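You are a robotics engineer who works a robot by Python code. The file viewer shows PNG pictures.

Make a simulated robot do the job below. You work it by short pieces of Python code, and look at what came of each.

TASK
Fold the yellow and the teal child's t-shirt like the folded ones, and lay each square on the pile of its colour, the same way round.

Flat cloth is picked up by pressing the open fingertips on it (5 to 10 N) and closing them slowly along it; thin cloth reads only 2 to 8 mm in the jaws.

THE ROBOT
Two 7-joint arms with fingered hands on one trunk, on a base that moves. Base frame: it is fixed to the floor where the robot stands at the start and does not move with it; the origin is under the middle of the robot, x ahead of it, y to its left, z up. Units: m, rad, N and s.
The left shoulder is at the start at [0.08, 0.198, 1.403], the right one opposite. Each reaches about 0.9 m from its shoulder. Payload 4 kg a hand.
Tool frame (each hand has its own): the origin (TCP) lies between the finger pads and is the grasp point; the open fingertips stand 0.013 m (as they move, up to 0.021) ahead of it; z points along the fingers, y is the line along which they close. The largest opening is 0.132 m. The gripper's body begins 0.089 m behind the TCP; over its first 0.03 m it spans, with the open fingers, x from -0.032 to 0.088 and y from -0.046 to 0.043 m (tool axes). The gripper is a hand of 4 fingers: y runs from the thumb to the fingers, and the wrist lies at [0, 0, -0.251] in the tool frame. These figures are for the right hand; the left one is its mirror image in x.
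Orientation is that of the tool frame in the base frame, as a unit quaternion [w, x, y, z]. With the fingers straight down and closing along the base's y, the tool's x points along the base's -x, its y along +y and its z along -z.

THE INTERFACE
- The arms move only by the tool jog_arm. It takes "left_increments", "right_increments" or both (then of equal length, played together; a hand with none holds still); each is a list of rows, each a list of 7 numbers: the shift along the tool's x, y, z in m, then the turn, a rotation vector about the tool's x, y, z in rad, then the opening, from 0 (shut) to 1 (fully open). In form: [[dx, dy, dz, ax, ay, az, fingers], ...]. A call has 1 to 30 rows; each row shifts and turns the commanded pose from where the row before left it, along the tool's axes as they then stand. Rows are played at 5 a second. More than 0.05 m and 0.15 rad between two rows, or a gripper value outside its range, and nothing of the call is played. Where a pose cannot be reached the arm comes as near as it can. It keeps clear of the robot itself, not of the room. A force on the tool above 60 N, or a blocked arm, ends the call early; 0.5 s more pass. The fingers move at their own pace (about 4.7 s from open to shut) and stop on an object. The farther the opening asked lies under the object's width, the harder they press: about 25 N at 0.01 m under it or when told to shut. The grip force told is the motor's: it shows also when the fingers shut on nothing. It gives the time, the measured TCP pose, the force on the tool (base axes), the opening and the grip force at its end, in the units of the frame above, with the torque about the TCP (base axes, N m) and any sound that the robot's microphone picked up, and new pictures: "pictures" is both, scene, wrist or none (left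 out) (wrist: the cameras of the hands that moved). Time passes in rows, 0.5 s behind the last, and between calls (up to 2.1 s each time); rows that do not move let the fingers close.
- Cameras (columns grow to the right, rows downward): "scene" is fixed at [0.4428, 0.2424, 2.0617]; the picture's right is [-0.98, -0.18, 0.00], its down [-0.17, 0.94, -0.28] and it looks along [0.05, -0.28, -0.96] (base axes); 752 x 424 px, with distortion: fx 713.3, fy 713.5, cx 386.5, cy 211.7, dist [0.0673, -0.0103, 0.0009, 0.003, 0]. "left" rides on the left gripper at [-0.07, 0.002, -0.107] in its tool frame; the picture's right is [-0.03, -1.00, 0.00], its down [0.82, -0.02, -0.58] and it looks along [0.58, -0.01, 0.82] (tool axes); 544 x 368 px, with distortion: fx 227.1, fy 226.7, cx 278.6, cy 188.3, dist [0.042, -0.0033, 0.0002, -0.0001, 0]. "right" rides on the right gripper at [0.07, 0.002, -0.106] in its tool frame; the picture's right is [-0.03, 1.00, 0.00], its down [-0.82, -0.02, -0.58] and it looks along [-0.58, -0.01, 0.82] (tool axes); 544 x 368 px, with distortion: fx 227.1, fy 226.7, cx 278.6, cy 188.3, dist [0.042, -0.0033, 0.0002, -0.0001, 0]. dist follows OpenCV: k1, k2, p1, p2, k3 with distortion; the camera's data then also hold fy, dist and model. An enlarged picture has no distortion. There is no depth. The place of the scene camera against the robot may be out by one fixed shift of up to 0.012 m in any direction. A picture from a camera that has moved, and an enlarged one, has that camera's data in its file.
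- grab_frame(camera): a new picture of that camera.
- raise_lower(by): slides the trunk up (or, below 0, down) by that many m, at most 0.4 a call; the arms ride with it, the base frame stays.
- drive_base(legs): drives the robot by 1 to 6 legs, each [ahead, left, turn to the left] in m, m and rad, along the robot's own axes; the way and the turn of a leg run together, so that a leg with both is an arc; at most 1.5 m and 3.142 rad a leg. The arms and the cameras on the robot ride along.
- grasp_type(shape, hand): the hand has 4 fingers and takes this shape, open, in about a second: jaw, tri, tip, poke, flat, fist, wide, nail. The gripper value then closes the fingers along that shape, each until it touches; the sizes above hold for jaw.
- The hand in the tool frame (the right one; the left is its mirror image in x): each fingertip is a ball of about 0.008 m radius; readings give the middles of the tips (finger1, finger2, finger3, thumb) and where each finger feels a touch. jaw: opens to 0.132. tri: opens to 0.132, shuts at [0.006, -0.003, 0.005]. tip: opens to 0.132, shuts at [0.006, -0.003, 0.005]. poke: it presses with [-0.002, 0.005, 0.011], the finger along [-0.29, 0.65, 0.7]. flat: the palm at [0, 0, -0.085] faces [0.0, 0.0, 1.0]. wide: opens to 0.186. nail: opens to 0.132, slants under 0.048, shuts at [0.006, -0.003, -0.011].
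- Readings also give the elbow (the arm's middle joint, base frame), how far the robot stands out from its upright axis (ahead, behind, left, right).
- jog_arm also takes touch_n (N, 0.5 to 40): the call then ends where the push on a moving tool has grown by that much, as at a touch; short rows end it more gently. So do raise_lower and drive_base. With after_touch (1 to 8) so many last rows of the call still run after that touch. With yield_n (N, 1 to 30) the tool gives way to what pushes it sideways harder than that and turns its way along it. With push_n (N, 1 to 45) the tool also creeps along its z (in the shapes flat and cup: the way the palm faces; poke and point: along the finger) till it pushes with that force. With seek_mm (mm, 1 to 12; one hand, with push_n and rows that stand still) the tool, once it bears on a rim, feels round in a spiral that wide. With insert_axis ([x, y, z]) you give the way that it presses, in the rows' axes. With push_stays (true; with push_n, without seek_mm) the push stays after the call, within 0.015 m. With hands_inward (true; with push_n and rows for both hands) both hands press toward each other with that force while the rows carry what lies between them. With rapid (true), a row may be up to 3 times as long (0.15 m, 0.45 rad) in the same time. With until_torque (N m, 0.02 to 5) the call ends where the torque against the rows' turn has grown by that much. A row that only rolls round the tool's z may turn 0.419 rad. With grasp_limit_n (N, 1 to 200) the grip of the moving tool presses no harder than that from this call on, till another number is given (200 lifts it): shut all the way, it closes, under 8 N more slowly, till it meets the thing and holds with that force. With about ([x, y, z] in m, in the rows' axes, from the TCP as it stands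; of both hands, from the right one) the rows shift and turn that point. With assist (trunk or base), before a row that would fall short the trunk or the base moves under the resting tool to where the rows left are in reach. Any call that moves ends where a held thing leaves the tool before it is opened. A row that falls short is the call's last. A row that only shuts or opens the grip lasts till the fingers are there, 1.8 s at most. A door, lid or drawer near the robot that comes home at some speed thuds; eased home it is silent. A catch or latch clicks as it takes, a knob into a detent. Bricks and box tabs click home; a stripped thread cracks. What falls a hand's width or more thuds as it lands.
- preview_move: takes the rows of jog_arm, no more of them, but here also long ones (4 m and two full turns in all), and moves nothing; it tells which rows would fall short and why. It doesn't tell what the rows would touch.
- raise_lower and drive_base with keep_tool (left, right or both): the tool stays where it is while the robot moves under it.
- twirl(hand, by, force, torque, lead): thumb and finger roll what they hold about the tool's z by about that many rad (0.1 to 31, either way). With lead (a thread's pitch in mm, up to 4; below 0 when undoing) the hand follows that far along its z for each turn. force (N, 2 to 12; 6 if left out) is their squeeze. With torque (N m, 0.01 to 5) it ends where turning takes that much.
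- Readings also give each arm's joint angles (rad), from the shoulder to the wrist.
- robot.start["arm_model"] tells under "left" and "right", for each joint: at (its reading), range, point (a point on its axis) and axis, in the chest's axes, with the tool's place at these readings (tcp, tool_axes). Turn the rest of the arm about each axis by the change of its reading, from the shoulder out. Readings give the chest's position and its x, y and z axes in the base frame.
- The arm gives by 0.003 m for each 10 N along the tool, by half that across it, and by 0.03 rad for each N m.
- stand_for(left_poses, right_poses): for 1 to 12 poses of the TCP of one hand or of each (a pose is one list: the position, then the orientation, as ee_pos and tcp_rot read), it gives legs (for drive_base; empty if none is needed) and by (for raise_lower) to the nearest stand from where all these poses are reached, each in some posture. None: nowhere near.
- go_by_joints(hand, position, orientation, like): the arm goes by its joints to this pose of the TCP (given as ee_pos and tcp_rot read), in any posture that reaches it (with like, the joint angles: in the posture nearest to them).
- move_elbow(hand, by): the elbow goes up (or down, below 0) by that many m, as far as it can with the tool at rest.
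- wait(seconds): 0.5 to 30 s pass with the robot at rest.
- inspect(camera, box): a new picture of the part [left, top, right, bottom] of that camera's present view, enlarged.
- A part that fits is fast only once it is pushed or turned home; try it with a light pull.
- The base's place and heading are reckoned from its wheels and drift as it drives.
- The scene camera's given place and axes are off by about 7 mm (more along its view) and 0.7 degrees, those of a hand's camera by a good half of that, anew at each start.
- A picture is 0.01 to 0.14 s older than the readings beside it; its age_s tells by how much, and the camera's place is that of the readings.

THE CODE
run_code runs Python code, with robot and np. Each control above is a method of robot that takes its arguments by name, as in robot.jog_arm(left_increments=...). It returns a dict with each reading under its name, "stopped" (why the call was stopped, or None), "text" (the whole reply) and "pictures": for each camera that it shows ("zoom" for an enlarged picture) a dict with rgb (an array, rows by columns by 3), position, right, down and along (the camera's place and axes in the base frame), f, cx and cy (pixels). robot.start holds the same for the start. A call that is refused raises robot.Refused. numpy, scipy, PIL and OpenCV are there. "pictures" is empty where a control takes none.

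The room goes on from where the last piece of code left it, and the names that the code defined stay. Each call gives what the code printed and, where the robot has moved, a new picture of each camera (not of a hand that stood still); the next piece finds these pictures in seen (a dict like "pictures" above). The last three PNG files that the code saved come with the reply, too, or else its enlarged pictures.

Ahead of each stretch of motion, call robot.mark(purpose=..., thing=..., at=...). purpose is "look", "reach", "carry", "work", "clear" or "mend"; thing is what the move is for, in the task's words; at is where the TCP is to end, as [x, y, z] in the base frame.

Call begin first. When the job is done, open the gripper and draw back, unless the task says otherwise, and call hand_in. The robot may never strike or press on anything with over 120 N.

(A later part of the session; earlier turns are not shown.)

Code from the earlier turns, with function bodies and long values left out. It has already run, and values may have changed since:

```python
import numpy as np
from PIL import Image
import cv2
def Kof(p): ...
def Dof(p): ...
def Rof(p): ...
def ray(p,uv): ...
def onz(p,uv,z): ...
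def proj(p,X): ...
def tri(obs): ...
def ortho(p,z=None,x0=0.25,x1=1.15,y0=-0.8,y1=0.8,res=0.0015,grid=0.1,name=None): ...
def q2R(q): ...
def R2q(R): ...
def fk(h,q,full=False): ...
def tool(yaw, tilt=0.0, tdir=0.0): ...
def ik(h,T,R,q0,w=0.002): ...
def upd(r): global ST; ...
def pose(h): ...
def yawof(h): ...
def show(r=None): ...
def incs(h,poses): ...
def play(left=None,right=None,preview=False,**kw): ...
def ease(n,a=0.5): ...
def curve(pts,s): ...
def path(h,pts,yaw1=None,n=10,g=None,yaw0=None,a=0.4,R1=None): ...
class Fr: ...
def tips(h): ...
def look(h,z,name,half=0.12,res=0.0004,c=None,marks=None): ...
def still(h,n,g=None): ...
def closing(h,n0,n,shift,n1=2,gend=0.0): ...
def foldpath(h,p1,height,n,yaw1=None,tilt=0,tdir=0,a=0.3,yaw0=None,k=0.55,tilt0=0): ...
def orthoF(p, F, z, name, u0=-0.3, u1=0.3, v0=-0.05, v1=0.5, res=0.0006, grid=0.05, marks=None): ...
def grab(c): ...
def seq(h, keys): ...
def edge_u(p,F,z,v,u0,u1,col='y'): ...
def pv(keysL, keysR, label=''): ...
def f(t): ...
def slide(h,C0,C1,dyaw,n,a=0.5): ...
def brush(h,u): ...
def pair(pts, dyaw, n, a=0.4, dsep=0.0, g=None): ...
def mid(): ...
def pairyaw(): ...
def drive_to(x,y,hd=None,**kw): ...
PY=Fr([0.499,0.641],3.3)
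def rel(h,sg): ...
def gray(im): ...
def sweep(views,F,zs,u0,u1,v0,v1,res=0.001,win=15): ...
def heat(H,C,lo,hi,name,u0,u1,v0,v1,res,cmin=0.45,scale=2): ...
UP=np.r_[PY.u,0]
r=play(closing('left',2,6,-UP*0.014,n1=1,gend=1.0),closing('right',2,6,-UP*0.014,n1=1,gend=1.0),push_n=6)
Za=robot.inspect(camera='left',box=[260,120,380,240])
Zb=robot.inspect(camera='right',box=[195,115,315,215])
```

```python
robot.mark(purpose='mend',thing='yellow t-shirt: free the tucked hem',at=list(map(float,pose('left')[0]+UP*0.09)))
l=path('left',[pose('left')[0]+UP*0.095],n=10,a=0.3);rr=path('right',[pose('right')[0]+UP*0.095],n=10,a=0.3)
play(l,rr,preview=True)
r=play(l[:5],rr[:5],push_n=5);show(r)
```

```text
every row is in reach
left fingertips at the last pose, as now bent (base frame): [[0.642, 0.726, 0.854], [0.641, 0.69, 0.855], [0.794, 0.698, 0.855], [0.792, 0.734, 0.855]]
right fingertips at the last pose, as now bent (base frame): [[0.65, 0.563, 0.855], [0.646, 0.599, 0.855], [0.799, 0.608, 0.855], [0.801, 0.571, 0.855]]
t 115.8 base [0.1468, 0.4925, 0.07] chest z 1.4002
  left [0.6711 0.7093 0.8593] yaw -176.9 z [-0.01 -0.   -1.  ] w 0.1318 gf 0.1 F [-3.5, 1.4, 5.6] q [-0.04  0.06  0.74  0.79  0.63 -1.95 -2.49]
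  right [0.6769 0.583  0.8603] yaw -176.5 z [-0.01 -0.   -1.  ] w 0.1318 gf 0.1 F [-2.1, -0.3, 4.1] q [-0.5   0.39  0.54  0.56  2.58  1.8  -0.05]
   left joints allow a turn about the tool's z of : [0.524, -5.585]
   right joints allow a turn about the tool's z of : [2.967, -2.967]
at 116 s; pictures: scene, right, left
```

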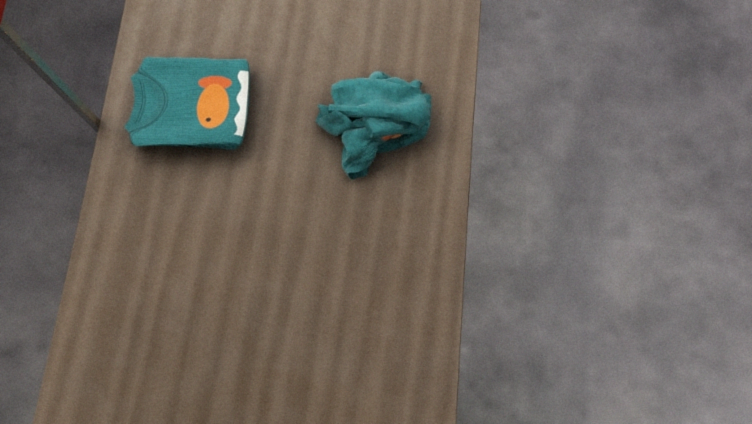

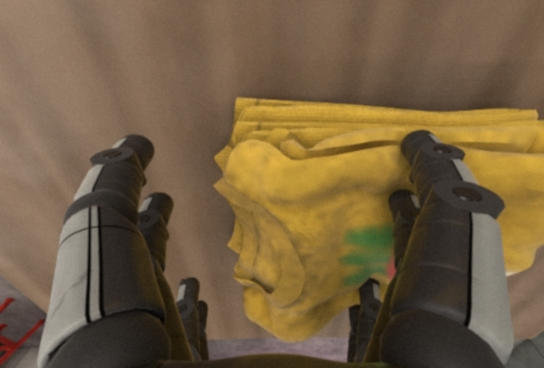

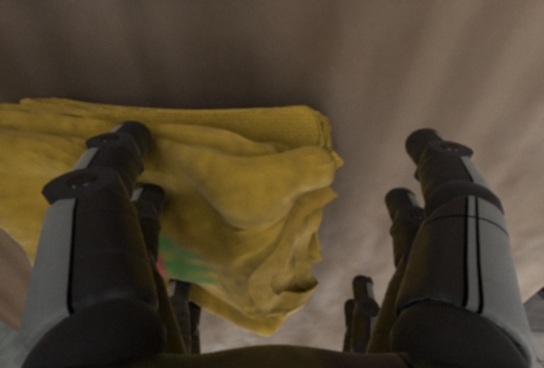

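```python
l=path('left',[pose('left')[0]+UP*0.062],n=7,a=0.3);rr=path('right',[pose('right')[0]+UP*0.062],n=7,a=0.3)
t=play(l,rr,preview=True)['text']
if 'every row' in t:
    r=play(l,rr,push_n=5);show(r)
    Za=robot.inspect(camera='left',box=[130,80,370,330]);Zb=robot.inspect(camera='right',box=[180,80,420,330])
```

```text
every row is in reach
left fingertips at the last pose, as now bent (base frame): [[0.66, 0.727, 0.852], [0.66, 0.691, 0.853], [0.809, 0.699, 0.855], [0.807, 0.735, 0.855]]
right fingertips at the last pose, as now bent (base frame): [[0.668, 0.564, 0.853], [0.664, 0.6, 0.854], [0.813, 0.609, 0.856], [0.815, 0.572, 0.855]]
t 117.9 base [0.1468, 0.4925, 0.07] chest z 1.4002
  left [0.7332 0.7129 0.8615] yaw -177.0 z [ 0.01 -0.   -1.  ] w 0.1314 gf 0.1 F [-1.9, 0.1, 4.9] q [-0.04  0.38  0.54  0.59  0.56 -1.8  -2.56]
  right [0.7389 0.5872 0.861 ] yaw -176.3 z [-0. -0. -1.] w 0.1318 gf 0.0 F [-2.3, -2.1, 5.5] q [-0.45  0.9   0.08  0.31  2.69  1.53  0.01]
   left joints allow a turn about the tool's z of : [0.349, -5.585]
   right joints allow a turn about the tool's z of : [2.967, -2.967]
at 118 s; pictures: scene, right, left, 188_zoom.png, 189_zoom.png
```

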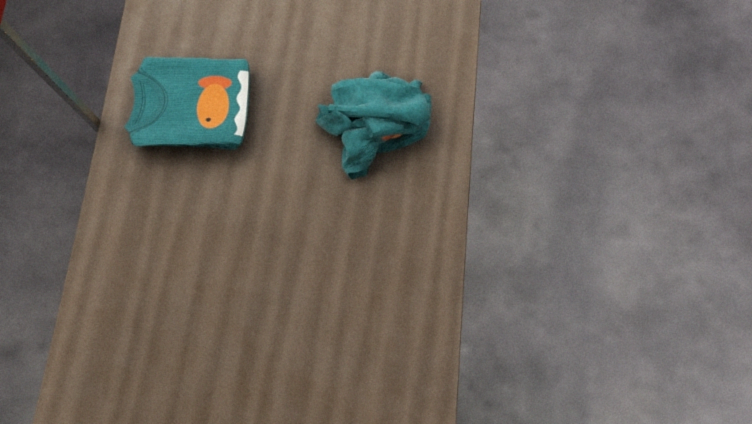

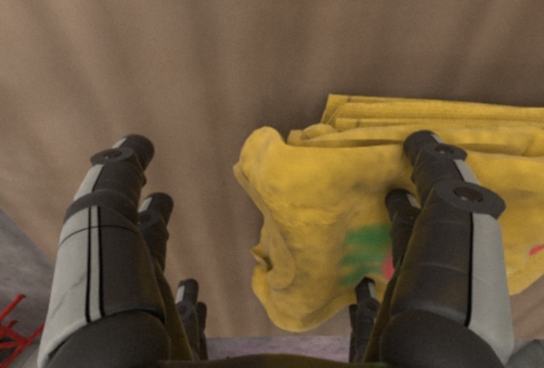

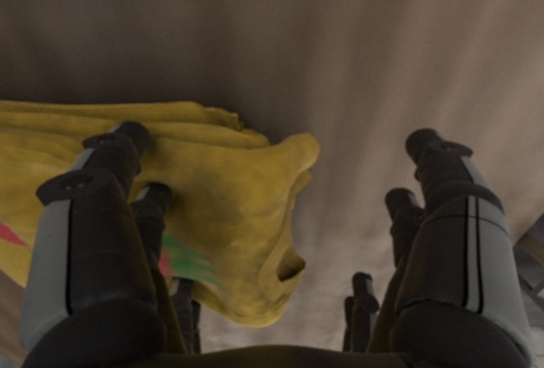

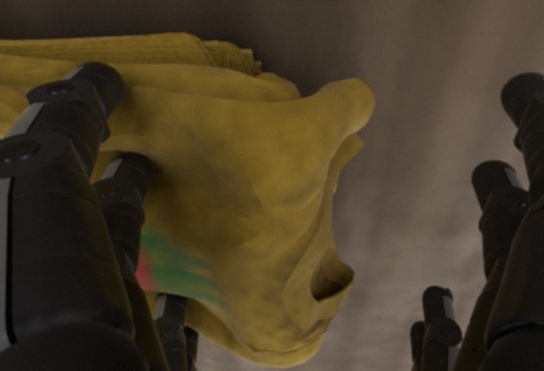

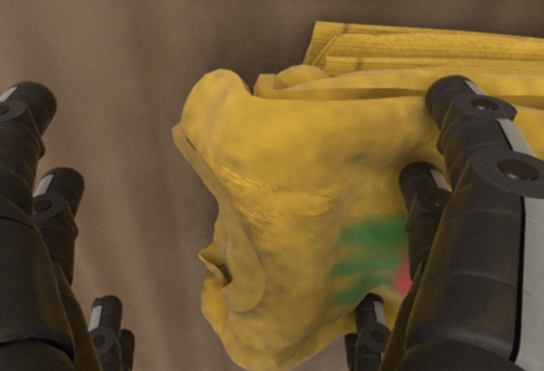

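```python
robot.mark(purpose='mend',thing='yellow t-shirt: unroll the tucked hem',at=list(map(float,pose('left')[0]-UP*0.125)))
l=path('left',[pose('left')[0]-UP*0.115],n=12,a=0.3);rr=path('right',[pose('right')[0]-UP*0.115],n=12,a=0.3)
r=play(l,rr,push_n=5);show(r)
Za=robot.inspect(camera='left',box=[200,80,440,330]);Zb=robot.inspect(camera='right',box=[110,80,350,330])
```

```text
t 120.8 base [0.1469, 0.4925, 0.07] chest z 1.4002
  left [0.6209 0.7055 0.861 ] yaw -176.3 z [-0.  0. -1.] w 0.1314 gf 0.0 F [2.9, 0.7, 6.0] q [-0.05 -0.19  0.88  0.95  0.66 -2.   -2.44]
  right [0.627  0.5813 0.8614] yaw -176.5 z [ 0.01  0.   -1.  ] w 0.1318 gf 0.1 F [3.9, -0.8, 6.0] q [-0.56  0.13  0.71  0.74  2.52  1.9  -0.04]
   left joints allow a turn about the tool's z of : [0.524, -5.585]
   right joints allow a turn about the tool's z of : [2.967, -3.142]
at 121 s; pictures: scene, right, left, 192_zoom.png, 193_zoom.png
```

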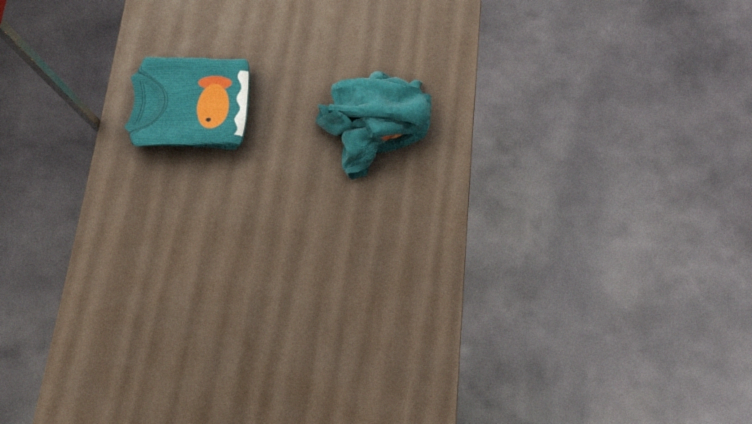

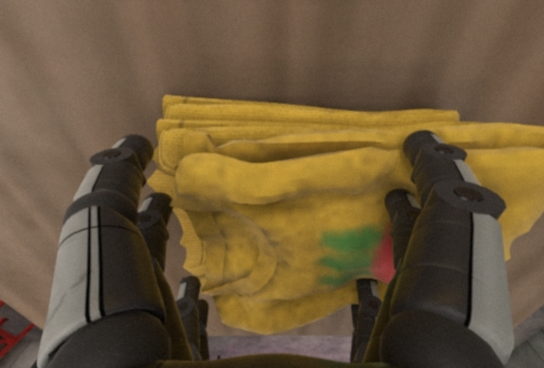

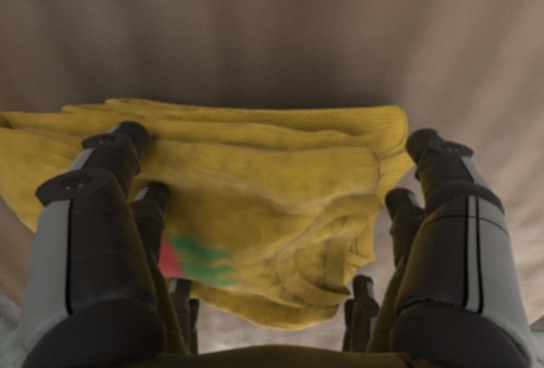

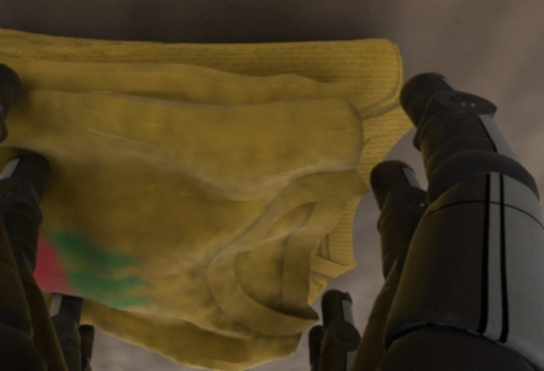

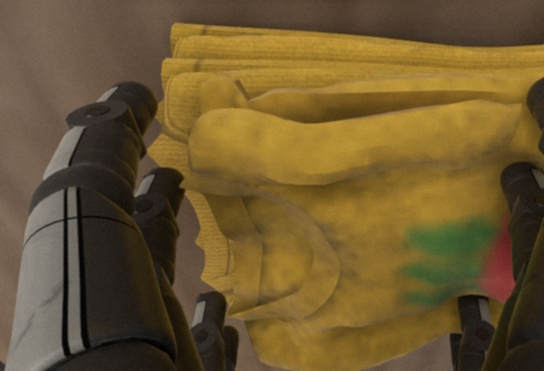

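```python
l=path('left',[pose('left')[0]-UP*0.024],n=4,a=0.3);rr=path('right',[pose('right')[0]-UP*0.024],n=4,a=0.3)
r=play(l,rr,push_n=5);show(r)
Za=robot.inspect(camera='left',box=[240,80,440,250]);Zb=robot.inspect(camera='right',box=[130,80,330,250])
```

```text
t 123.7 base [0.1468, 0.4925, 0.07] chest z 1.4002
  left [0.5965 0.7044 0.8604] yaw -176.6 z [ 0. -0. -1.] w 0.131 gf 0.0 F [3.3, 2.0, 5.4] q [-0.04 -0.3   0.92  1.03  0.67 -2.02 -2.44]
  right [0.6031 0.5798 0.8611] yaw -176.6 z [ 0.01  0.   -1.  ] w 0.1318 gf 0.1 F [4.1, 0.1, 5.3] q [-0.59  0.03  0.77  0.8   2.51  1.94 -0.03]
   left joints allow a turn about the tool's z of : [0.524, -5.585]
   right joints allow a turn about the tool's z of : [3.142, -2.967]
at 124 s; pictures: scene, right, left, 196_zoom.png, 197_zoom.png
```

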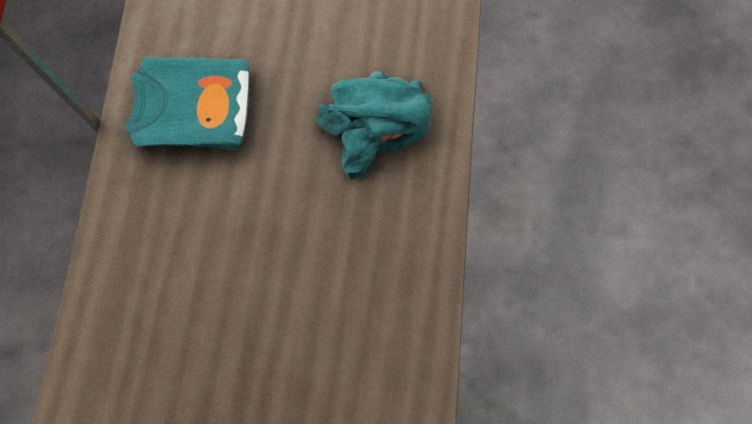

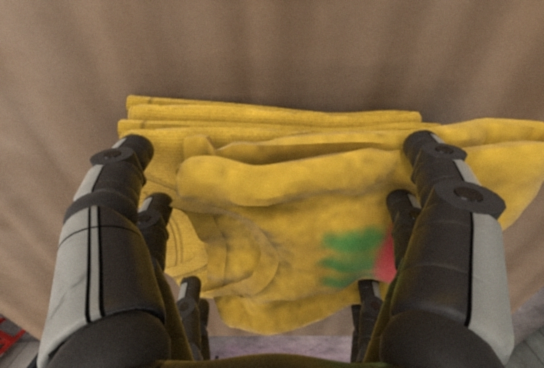

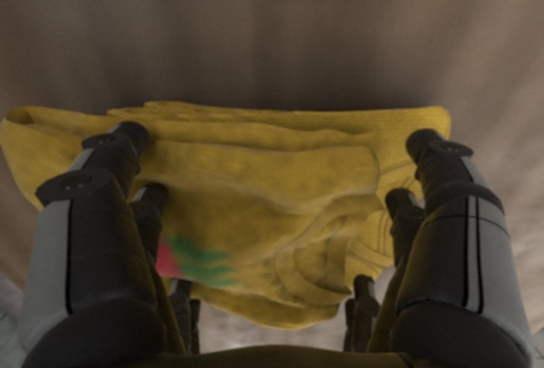

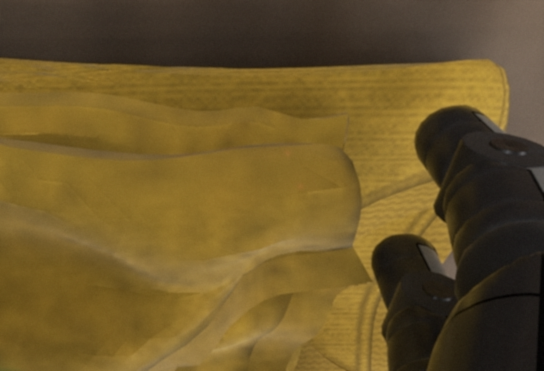

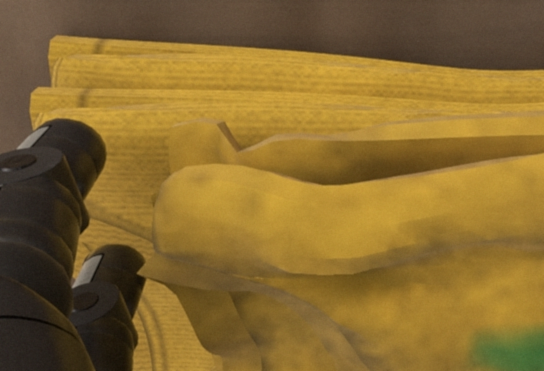

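```python
pl=PY.P(0.112,0.055,0.866);pr=PY.P(0.112,-0.069,0.866)
robot.mark(purpose='mend',thing='yellow t-shirt: draw it square onto the pile',at=list(map(float,PY.P(0.17,0.058,0.857))))
T3=tool(-176.7)
def hop(h,p1):
    p0=pose(h)[0]
    return seq(h,[(3,p0+[0,0,0.05],T3,1.0),(14,p1+[0,0,0.042],T3,0.23),(4,p1,T3,0.23)])
r=play(hop('left',pl),hop('right',pr));show(r)
r=play(still('left',8),still('right',8),push_n=6);show(r)
Za=robot.inspect(camera='left',box=[140,80,420,330]);Zb=robot.inspect(camera='right',box=[140,80,420,330])
```

```text
t 130.4 base [0.1468, 0.4925, 0.07] chest z 1.4003
  left [0.6066 0.7026 0.8643] yaw -176.7 z [ 0.01  0.   -1.  ] w 0.0312 gf 0.1 F [0.7, 1.0, 2.9] q [-0.05 -0.26  0.92  1.    0.67 -2.02 -2.43]
  right [0.6122 0.5789 0.8659] yaw -176.6 z [ 0. -0. -1.] w 0.0312 gf 0.1 F [-0.7, 0.0, 4.6] q [-0.57  0.07  0.75  0.79  2.5   1.96 -0.05]
   left joints allow a turn about the tool's z of : [0.524, -5.585]
   right joints allow a turn about the tool's z of : [3.142, -2.967]
t 132.5 base [0.1468, 0.4925, 0.07] chest z 1.4002
  left [0.6068 0.7023 0.8634] yaw -176.7 z [ 0.01  0.   -1.  ] w 0.0289 gf 0.0 F [0.1, 1.9, 5.4] q [-0.05 -0.26  0.92  1.    0.67 -2.02 -2.44]
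  right [0.6125 0.579  0.8652] yaw -176.6 z [ 0. -0. -1.] w 0.0308 gf 0.1 F [-1.2, -0.2, 5.8] q [-0.57  0.07  0.74  0.79  2.5   1.95 -0.05]
   left_mean force : [0.02, 1.48, 4.93]
   right_mean force : [-1.12, -0.33, 5.43]
   left joints allow a turn about the tool's z of : [0.524, -5.585]
   right joints allow a turn about the tool's z of : [3.142, -2.967]
at 132 s; pictures: scene, right, left, 201_zoom.png, 202_zoom.png
```

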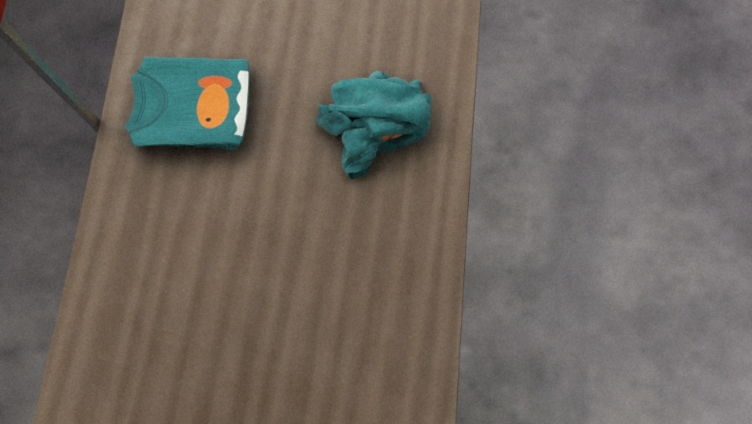

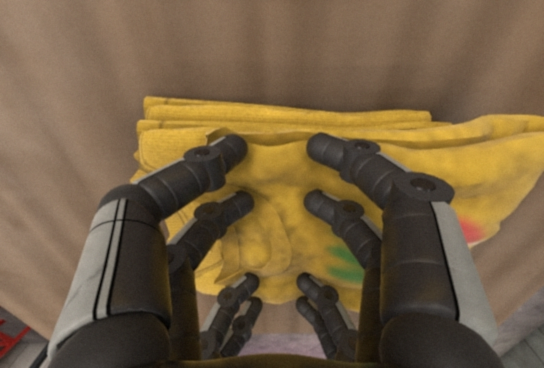

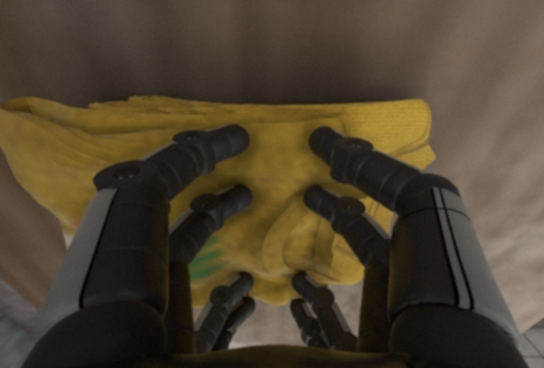

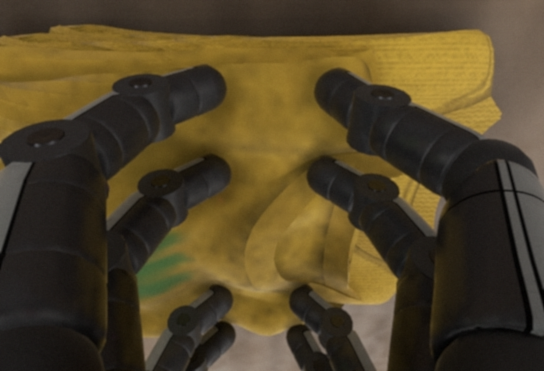

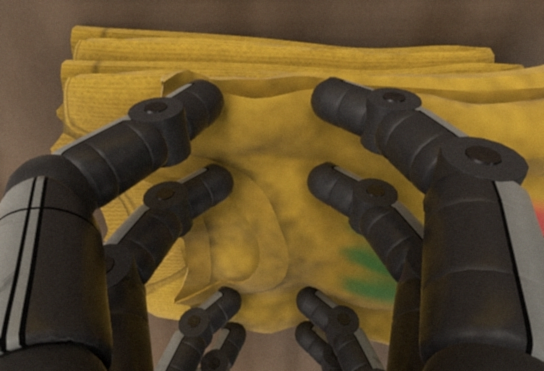

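```python
dv=UP*0.056+np.r_[PY.v,0]*0.003
r=play(path('left',[pose('left')[0]+dv],n=8),path('right',[pose('right')[0]+dv],n=8),push_n=5);show(r)
robot.mark(purpose='clear',thing='folded yellow t-shirt on its pile',at=list(map(float,PY.P(0.11,0.1,1.0))))
l=seq('left',[(3,pose('left')[0]+[0,0,0.045],T3,0.23),(7,PY.P(0.105,0.095,1.0),T3,1.0)])
rr=seq('right',[(3,pose('right')[0]+[0,0,0.045],T3,0.23),(7,PY.P(0.105,-0.105,1.0),T3,1.0)])
r=play(l,rr);show(r)
ZB=robot.inspect(camera='left',box=[150,85,400,255])['pictures']['zoom']
ZC=robot.inspect(camera='right',box=[155,85,405,255])['pictures']['zoom']
```

```text
t 134.6 base [0.1468, 0.4925, 0.07] chest z 1.4002
  left [0.6614 0.7082 0.862 ] yaw -176.8 z [-0.01 -0.   -1.  ] w 0.0226 gf 0.8 F [-2.8, -0.4, 5.7] q [-0.04  0.    0.79  0.8   0.65 -1.96 -2.48]
  right [0.6674 0.5849 0.8633] yaw -176.6 z [-0. -0. -1.] w 0.0246 gf 0.4 F [-2.5, -1.5, 3.4] q [-0.51  0.34  0.56  0.61  2.56  1.84 -0.05]
   left joints allow a turn about the tool's z of : [0.524, -5.585]
   right joints allow a turn about the tool's z of : [2.967, -2.967]
t 137.2 base [0.1468, 0.4925, 0.07] chest z 1.4002
  left [0.5993 0.7421 0.9978] yaw -176.8 z [-0.    0.01 -1.  ] w 0.1318 gf 0.0 F [1.3, 0.3, 1.1] q [ 0.04 -0.41  1.36  0.98  0.97 -2.49 -2.23]
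  right [0.6106 0.5427 0.9988] yaw -176.6 z [-0. -0. -1.] w 0.1314 gf 0.0 F [-1.3, -0.2, 1.0] q [-0.51 -0.14  1.22  0.82  2.2   2.44 -0.42]
   left joints allow a turn about the tool's z of : [1.047, -5.411]
   right joints allow a turn about the tool's z of : [3.665, -2.793]
at 137 s; pictures: scene, right, left, 206_zoom.png, 207_zoom.png
```

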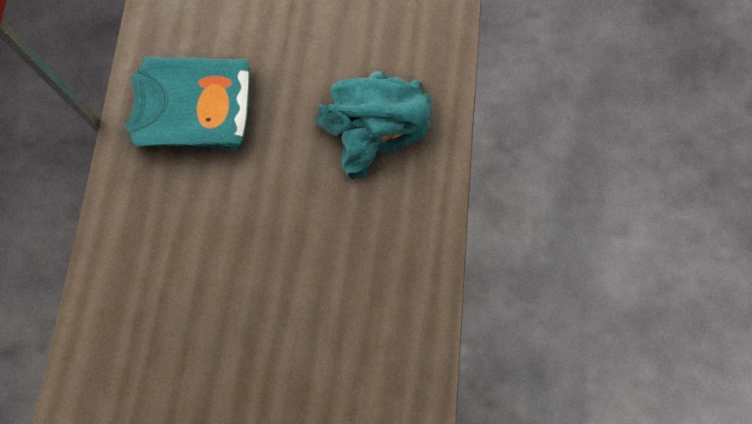

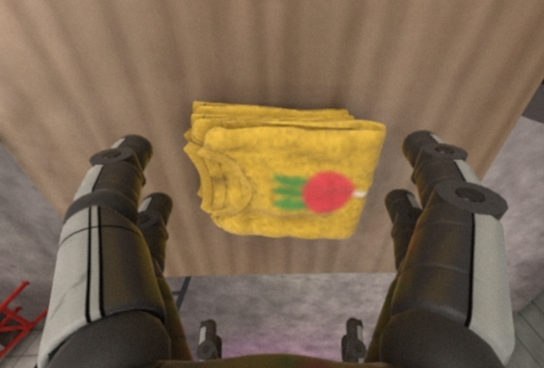

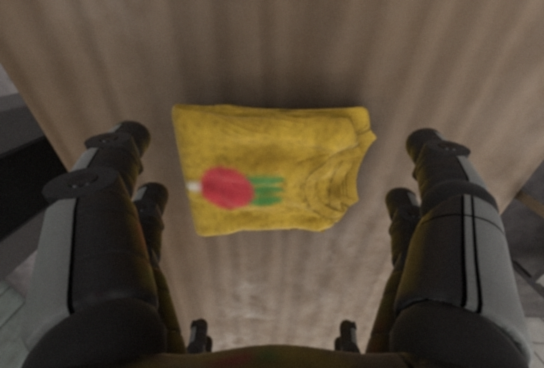

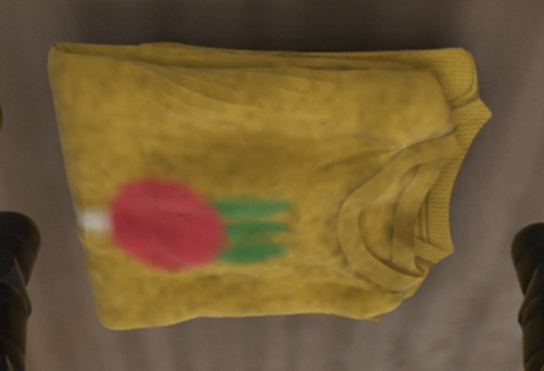

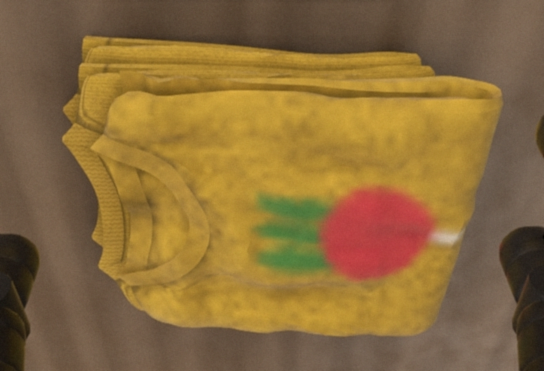

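```python
def T(a,b):
    X,e=tri([(ZB,a),(ZC,b)]);return np.r_[PY.inv(X),X[2]],np.round(e[0],4)
print('root',T((80,221),(459,237)))
print('leaf mid',T((290,227),(256,232)))
print('neck front',T((339,228),(209,226)))
print('collar tip L',T((458,157),(117,280)),'R',T((428,270),(91,149)))
print('pile tips',T((492,115),(99,266)),T((453,253),(63,139)))
print('fold corners',PY.inv(onz(ZB,[(50,46)],0.855)),PY.inv(onz(ZC,[(501,90)],0.855)))
orthoF(ZB,PY,0.855,'a.png',u0=-0.06,u1=0.26,v0=-0.15,v1=0.15,res=0.0005,grid=0.02)
orthoF(ZC,PY,0.855,'b.png',u0=-0.06,u1=0.26,v0=-0.15,v1=0.15,res=0.0005,grid=0.02)
```

```text
root (array([-0.0039,  0.0016,  0.8722]), np.float64(0.0015))
leaf mid (array([ 0.1148, -0.0028,  0.8685]), np.float64(0.0008))
neck front (array([ 0.1432, -0.0053,  0.865 ]), np.float64(0.0001))
collar tip L (array([0.2067, 0.0398, 0.8593]), np.float64(0.0014)) R (array([ 0.208 , -0.0491,  0.8494]), np.float64(0.0004))
pile tips (array([0.2311, 0.0527, 0.8295]), np.float64(0.0)) (array([ 0.2297, -0.0477,  0.8322]), np.float64(0.0001))
fold corners [[-0.0068  0.0934]] [[-0.0133 -0.0801]]
at 137 s; pictures: a.png, b.png
```

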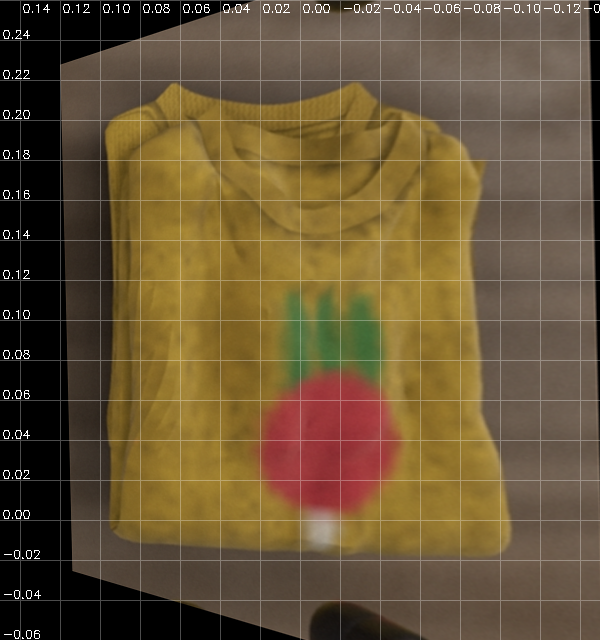

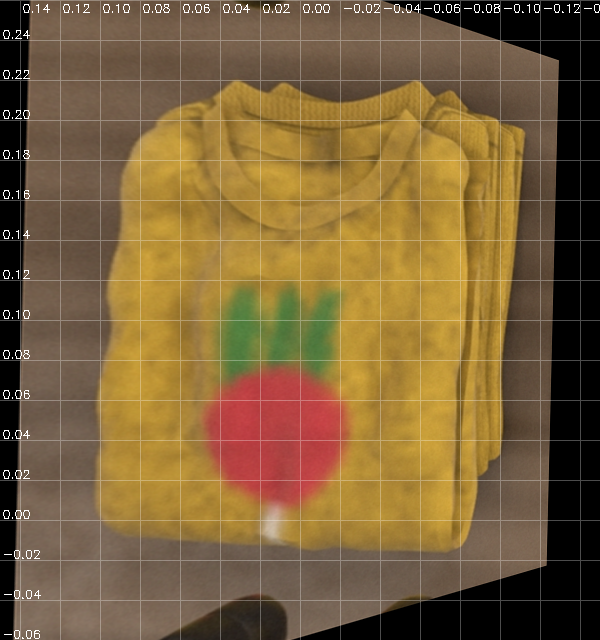

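```python
pl=PY.P(0.105,0.060,0.868);pr=PY.P(0.105,-0.064,0.868)
robot.mark(purpose='work',thing='yellow t-shirt: square it on the pile',at=list(map(float,PY.P(0.128,0.06,0.863))))
l=path('left',[PY.P(0.105,0.064,0.905),pl],yaw1=-176.7,n=8,g=1.0,a=0.7);rr=path('right',[PY.P(0.105,-0.068,0.905),pr],yaw1=-176.7,n=8,g=1.0,a=0.7)
r=play(l,rr);show(r)
r=play(still('left',8),still('right',8),push_n=4);show(r)
A0=(grab('left'),grab('right'))
dv=UP*0.025+np.r_[PY.v,0]*0.002
r=play(path('left',[pose('left')[0]+dv],n=5),path('right',[pose('right')[0]+dv],n=5),push_n=4);show(r)
A1=(grab('left'),grab('right'))
a=[orthoF(p,PY,0.835,None,u0=-0.04,u1=0.27,v0=-0.14,v1=0.14,res=0.0007,grid=0) for p in A0+A1]
Image.fromarray(np.vstack([np.hstack([a[0],a[2]]),np.hstack([a[1],a[3]])])).save('a.png')
```

```text
t 139.2 base [0.1468, 0.4925, 0.07] chest z 1.4002
  left [0.6004 0.7063 0.8676] yaw -176.7 z [ 0. -0. -1.] w 0.1318 gf 0.2 F [-0.4, 0.9, 1.3] q [-0.04 -0.3   0.96  1.01  0.68 -2.03 -2.44]
  right [0.6071 0.5835 0.867 ] yaw -176.6 z [-0. -0. -1.] w 0.1314 gf 0.0 F [-0.3, -0.8, 0.8] q [-0.58  0.07  0.73  0.82  2.49  1.98 -0.05]
   left joints allow a turn about the tool's z of : [0.524, -5.585]
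   right joints allow a turn about the tool's z of : [3.142, -2.967]
t 141.3 base [0.1468, 0.4925, 0.07] chest z 1.4002
  left [0.5999 0.7063 0.8635] yaw -176.8 z [ 0.  0. -1.] w 0.1314 gf 0.1 F [0.0, 1.4, 2.8] q [-0.04 -0.3   0.95  1.    0.67 -2.02 -2.44]
  right [0.607  0.5833 0.8633] yaw -176.6 z [-0. -0. -1.] w 0.1318 gf 0.1 F [0.4, -1.7, 3.6] q [-0.58  0.08  0.72  0.82  2.5   1.96 -0.04]
   left_mean force : [-0.36, 1.05, 1.76]
   right_mean force : [0.27, -1.44, 2.44]
   left joints allow a turn about the tool's z of : [0.524, -5.585]
   right joints allow a turn about the tool's z of : [3.142, -2.967]
t 142.8 base [0.1468, 0.4925, 0.07] chest z 1.4002
  left [0.6242 0.7098 0.8616] yaw -176.8 z [-0.01 -0.   -1.  ] w 0.1318 gf 0.1 F [-2.1, 0.8, 4.1] q [-0.04 -0.18  0.89  0.91  0.66 -2.   -2.46]
  right [0.6313 0.5861 0.8624] yaw -177.1 z [ 0. -0. -1.] w 0.1318 gf 0.1 F [-1.7, -0.2, 1.6] q [-0.56  0.18  0.65  0.75  2.52  1.92 -0.04]
   left joints allow a turn about the tool's z of : [0.524, -5.585]
   right joints allow a turn about the tool's z of : [2.967, -2.967]
at 143 s; pictures: scene, right, left, a.png
```

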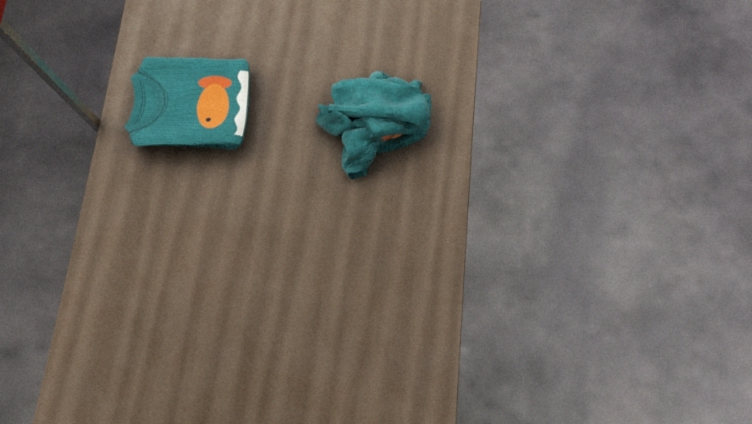

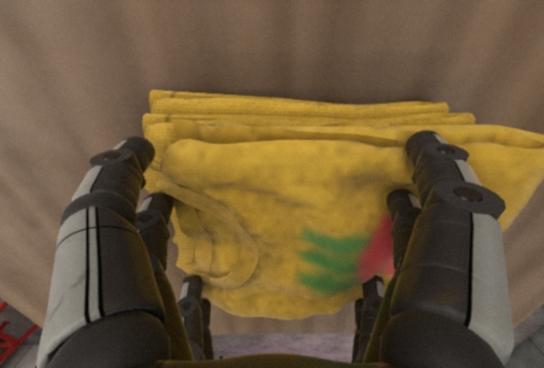

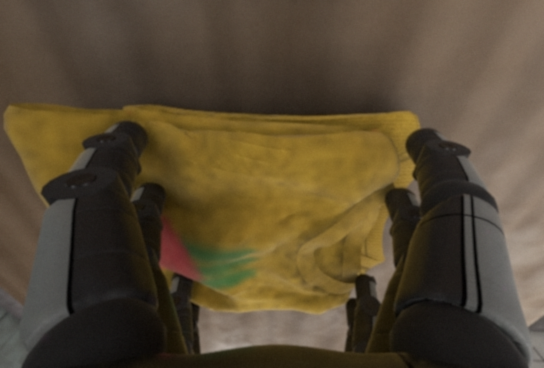

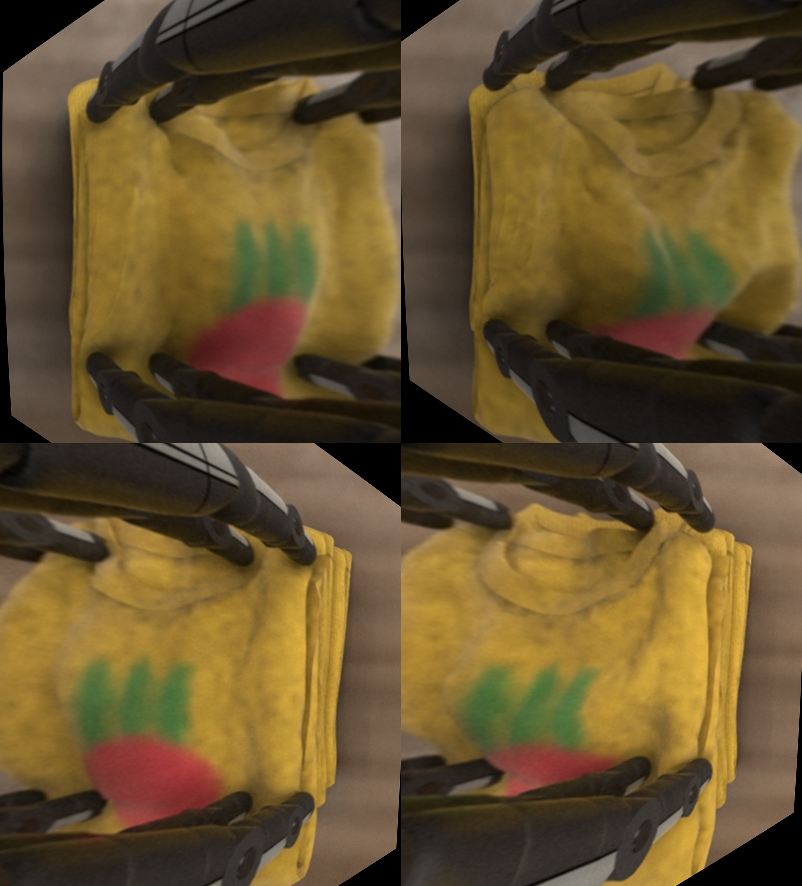

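```python
robot.mark(purpose='mend',thing='yellow t-shirt: square it on the pile',at=list(map(float,PY.P(0.18,0.058,0.863))))
l=seq('left',[(3,pose('left')[0]+[0,0,0.045],T3,1.0),(3,PY.P(0.125,0.062,0.95),T3,1.0)])
rr=seq('right',[(3,pose('right')[0]+[0,0,0.045],T3,1.0),(3,PY.P(0.125,-0.068,0.95),T3,1.0)])
r=play(l,rr);show(r)
ZB=robot.inspect(camera='left',box=[100,75,400,290])['pictures']['zoom']
ZC=robot.inspect(camera='right',box=[160,75,460,290])['pictures']['zoom']
```

```text
t 144.5 base [0.1468, 0.4925, 0.07] chest z 1.4002
  left [0.6204 0.7098 0.9494] yaw -176.7 z [ 0.01 -0.   -1.  ] w 0.1318 gf 0.1 F [0.1, -0.1, 0.9] q [-0.04 -0.3   1.17  0.96  0.84 -2.29 -2.29]
  right [0.6277 0.5806 0.9496] yaw -176.6 z [ 0.01  0.   -1.  ] w 0.131 gf 0.0 F [0.1, 0.1, 0.4] q [-0.56  0.06  0.92  0.82  2.34  2.24 -0.23]
   left joints allow a turn about the tool's z of : [1.047, -5.411]
   right joints allow a turn about the tool's z of : [3.316, -2.967]
at 145 s; pictures: scene, right, left, 218_zoom.png, 219_zoom.png
```

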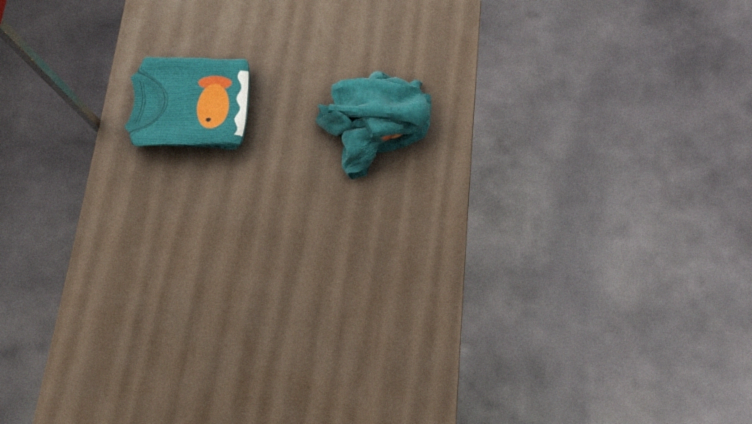

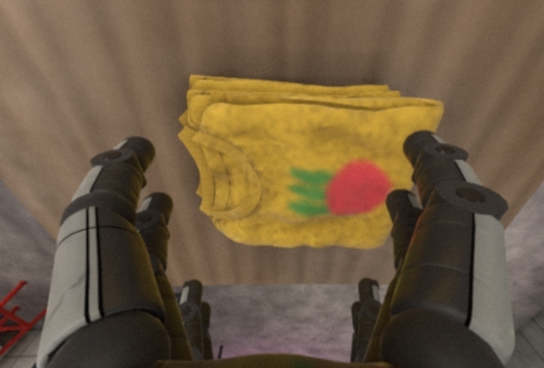

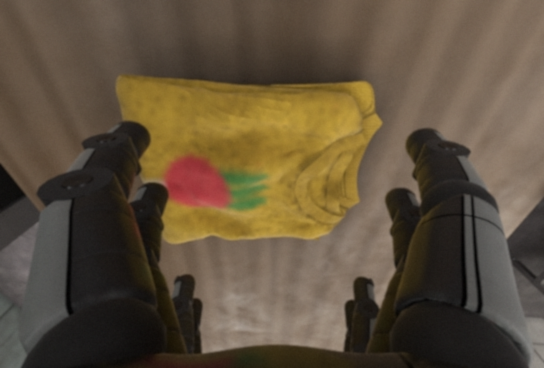

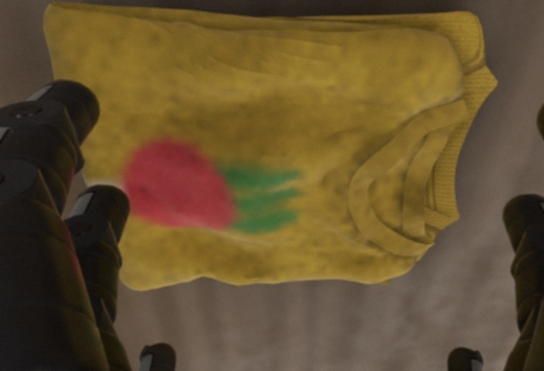

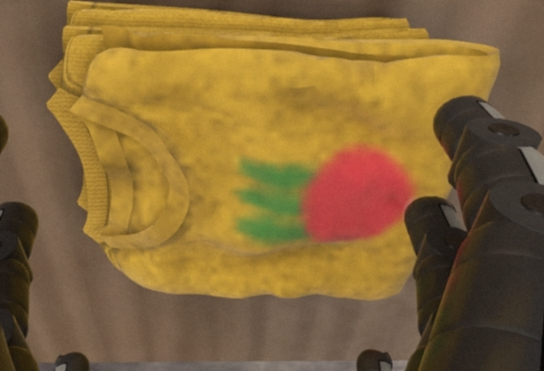

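```python
print('leaf mid',T((301,196),(238,196)))
print('neck front',T((348,197),(189,197)))
print('collar tip L',T((470,119),(102,243)),'R',T((437,243),(72,109)))
print('pile tips',T((497,83),(82,231)),T((459,219),(47,104)))
print('fold corners',PY.inv(onz(ZB,[(47,5)],0.855)),PY.inv(onz(ZC,[(499,50)],0.855)))
print('pile fold corner',PY.inv(onz(ZC,[(409,20)],0.812)),PY.inv(onz(ZC,[(428,32)],0.828)))
```

```text
leaf mid (array([ 0.1164, -0.0034,  0.8675]), np.float64(0.0003))
neck front (array([ 0.1445, -0.0035,  0.8677]), np.float64(0.0008))
collar tip L (array([0.2084, 0.0422, 0.8561]), np.float64(0.0)) R (array([ 0.2087, -0.0523,  0.852 ]), np.float64(0.0013))
pile tips (array([0.2313, 0.0533, 0.8297]), np.float64(0.0011)) (array([ 0.2302, -0.0474,  0.8315]), np.float64(0.0002))
fold corners [[-0.0019  0.0942]] [[-0.011 -0.08 ]]
pile fold corner [[ 0.0178 -0.0857]] [[ 0.0129 -0.0827]]
at 145 s; pictures: none, as the robot has not moved
```

```python
pl=PY.P(0.160,0.056,0.864);pr=PY.P(0.160,-0.068,0.864)
l=seq('left',[(13,pl+[0,0,0.035],T3,0.23),(4,pl,T3,0.23)]);rr=seq('right',[(13,pr+[0,0,0.035],T3,0.23),(4,pr,T3,0.23)])
r=play(l,rr);show(r)
r=play(still('left',8),still('right',8),push_n=6);show(r)
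A0=(grab('left'),grab('right'))
dv=UP*0.026+np.r_[PY.v,0]*0.002
r=play(path('left',[pose('left')[0]+dv],n=5),path('right',[pose('right')[0]+dv],n=5),push_n=5.5);show(r)
A1=(grab('left'),grab('right'))
Image.fromarray(np.vstack([np.hstack([A0[0]['rgb'],A1[0]['rgb']]),np.hstack([A0[1]['rgb'],A1[1]['rgb']])])).save('a.png')
```

```text
t 148.4 base [0.1468, 0.4925, 0.07] chest z 1.4003
  left [0.6561 0.707  0.8645] yaw -176.7 z [ 0.    0.01 -1.  ] w 0.0304 gf 0.1 F [0.7, 1.0, 2.6] q [-0.05 -0.04  0.84  0.82  0.64 -1.96 -2.47]
  right [0.6628 0.583  0.8648] yaw -176.6 z [ 0. -0. -1.] w 0.0304 gf 0.1 F [0.3, 0.0, 2.6] q [-0.52  0.31  0.56  0.68  2.54  1.88 -0.07]
   left joints allow a turn about the tool's z of : [0.524, -5.585]
   right joints allow a turn about the tool's z of : [3.142, -2.967]
t 150.5 base [0.1468, 0.4925, 0.07] chest z 1.4002
  left [0.6566 0.7074 0.863 ] yaw -176.7 z [ 0.    0.01 -1.  ] w 0.0308 gf 0.0 F [0.5, 0.3, 5.7] q [-0.05 -0.04  0.83  0.82  0.63 -1.96 -2.47]
  right [0.6631 0.5827 0.8634] yaw -176.6 z [ 0. -0. -1.] w 0.0304 gf 0.1 F [-1.0, 0.0, 6.4] q [-0.52  0.32  0.55  0.67  2.55  1.87 -0.06]
   left_mean force : [0.33, 0.54, 4.58]
   right_mean force : [-0.79, -0.14, 5.56]
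   left joints allow a turn about the tool's z of : [0.524, -5.585]
   right joints allow a turn about the tool's z of : [3.142, -2.967]
t 152.0 base [0.1468, 0.4925, 0.07] chest z 1.4002
  left [0.6812 0.7105 0.863 ] yaw -176.8 z [-0.01 -0.01 -1.  ] w 0.0304 gf 0.2 F [-3.1, 0.6, 5.9] q [-0.04  0.1   0.75  0.72  0.63 -1.93 -2.5 ]
  right [0.6871 0.5859 0.8637] yaw -176.5 z [-0.01  0.   -1.  ] w 0.03 gf 0.0 F [-2.8, -1.2, 4.4] q [-0.49  0.47  0.44  0.58  2.58  1.81 -0.06]
   left joints allow a turn about the tool's z of : [0.524, -5.585]
   right joints allow a turn about the tool's z of : [2.967, -2.967]
at 152 s; pictures: scene, right, left, a.png
```

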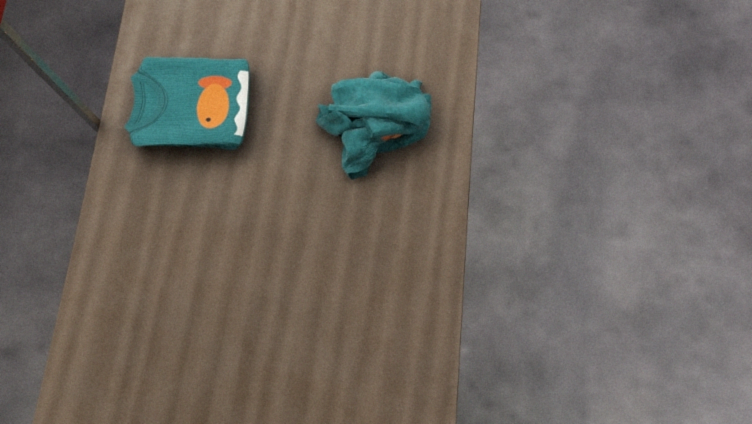

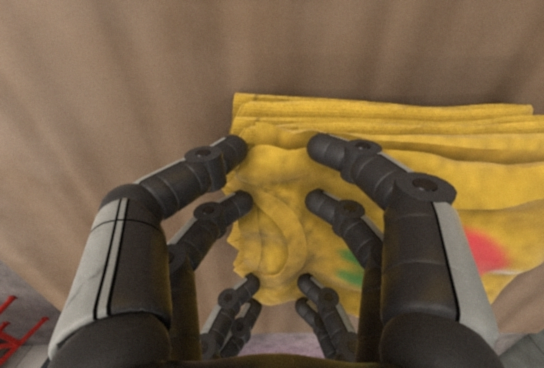

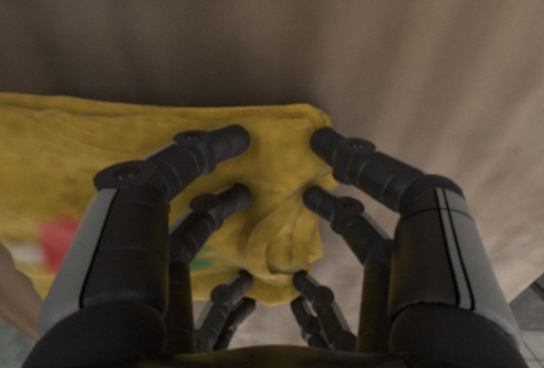

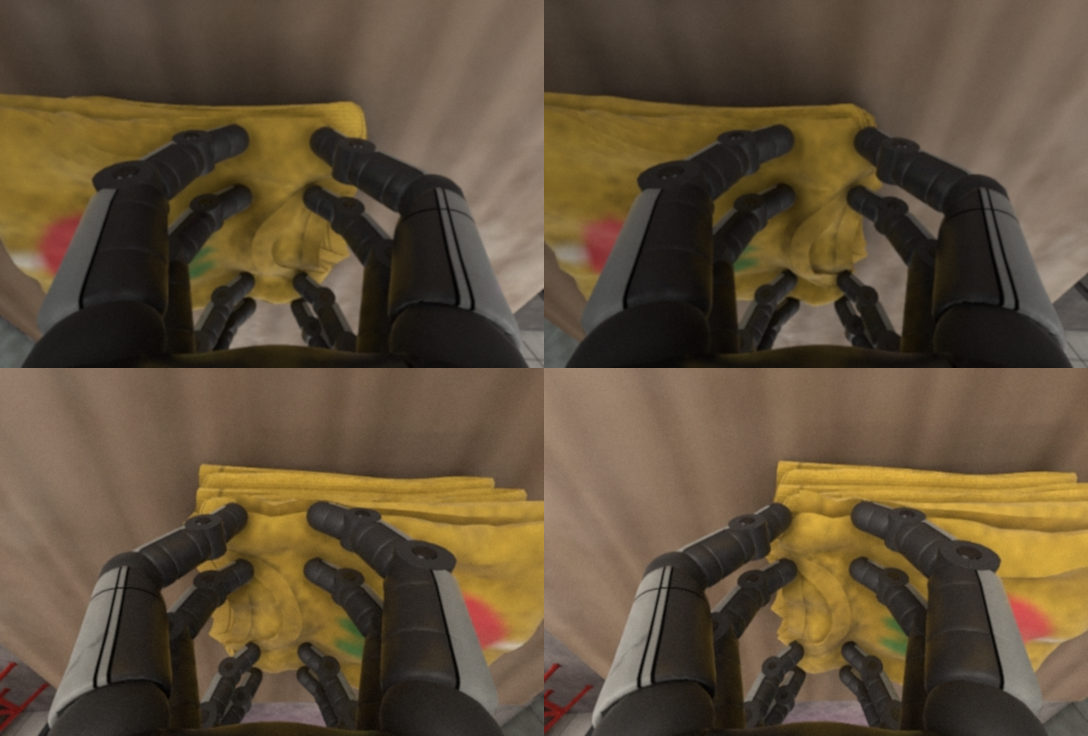

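```python
robot.mark(purpose='clear',thing='folded yellow t-shirt on its pile',at=list(map(float,PY.P(0.12,0.095,1.0))))
l=seq('left',[(3,pose('left')[0]+[0,0,0.045],T3,0.23),(7,PY.P(0.12,0.095,1.0),T3,0.85)])
rr=seq('right',[(3,pose('right')[0]+[0,0,0.045],T3,0.23),(7,PY.P(0.12,-0.105,1.0),T3,0.85)])
r=play(l,rr);show(r)
ZB=robot.inspect(camera='left',box=[150,85,400,255])['pictures']['zoom']
ZC=robot.inspect(camera='right',box=[155,85,405,255])['pictures']['zoom']
ZT0=robot.inspect(camera='scene',box=[305,62,445,187])['pictures']['zoom']
```

```text
t 154.6 base [0.1468, 0.4925, 0.07] chest z 1.4002
  left [0.6126 0.7427 0.9973] yaw -176.5 z [ 0.01  0.   -1.  ] w 0.1123 gf 0.1 F [-0.7, 0.3, 0.4] q [ 0.04 -0.35  1.34  0.93  0.94 -2.45 -2.26]
  right [0.6263 0.5435 0.9978] yaw -176.6 z [ 0.01 -0.01 -1.  ] w 0.1123 gf 0.1 F [0.9, -0.6, 0.2] q [-0.49 -0.06  1.13  0.83  2.19  2.44 -0.44]
   left joints allow a turn about the tool's z of : [1.047, -5.411]
   right joints allow a turn about the tool's z of : [3.665, -2.793]
at 155 s; pictures: scene, right, left, 230_zoom.png, 231_zoom.png, 232_zoom.png
```

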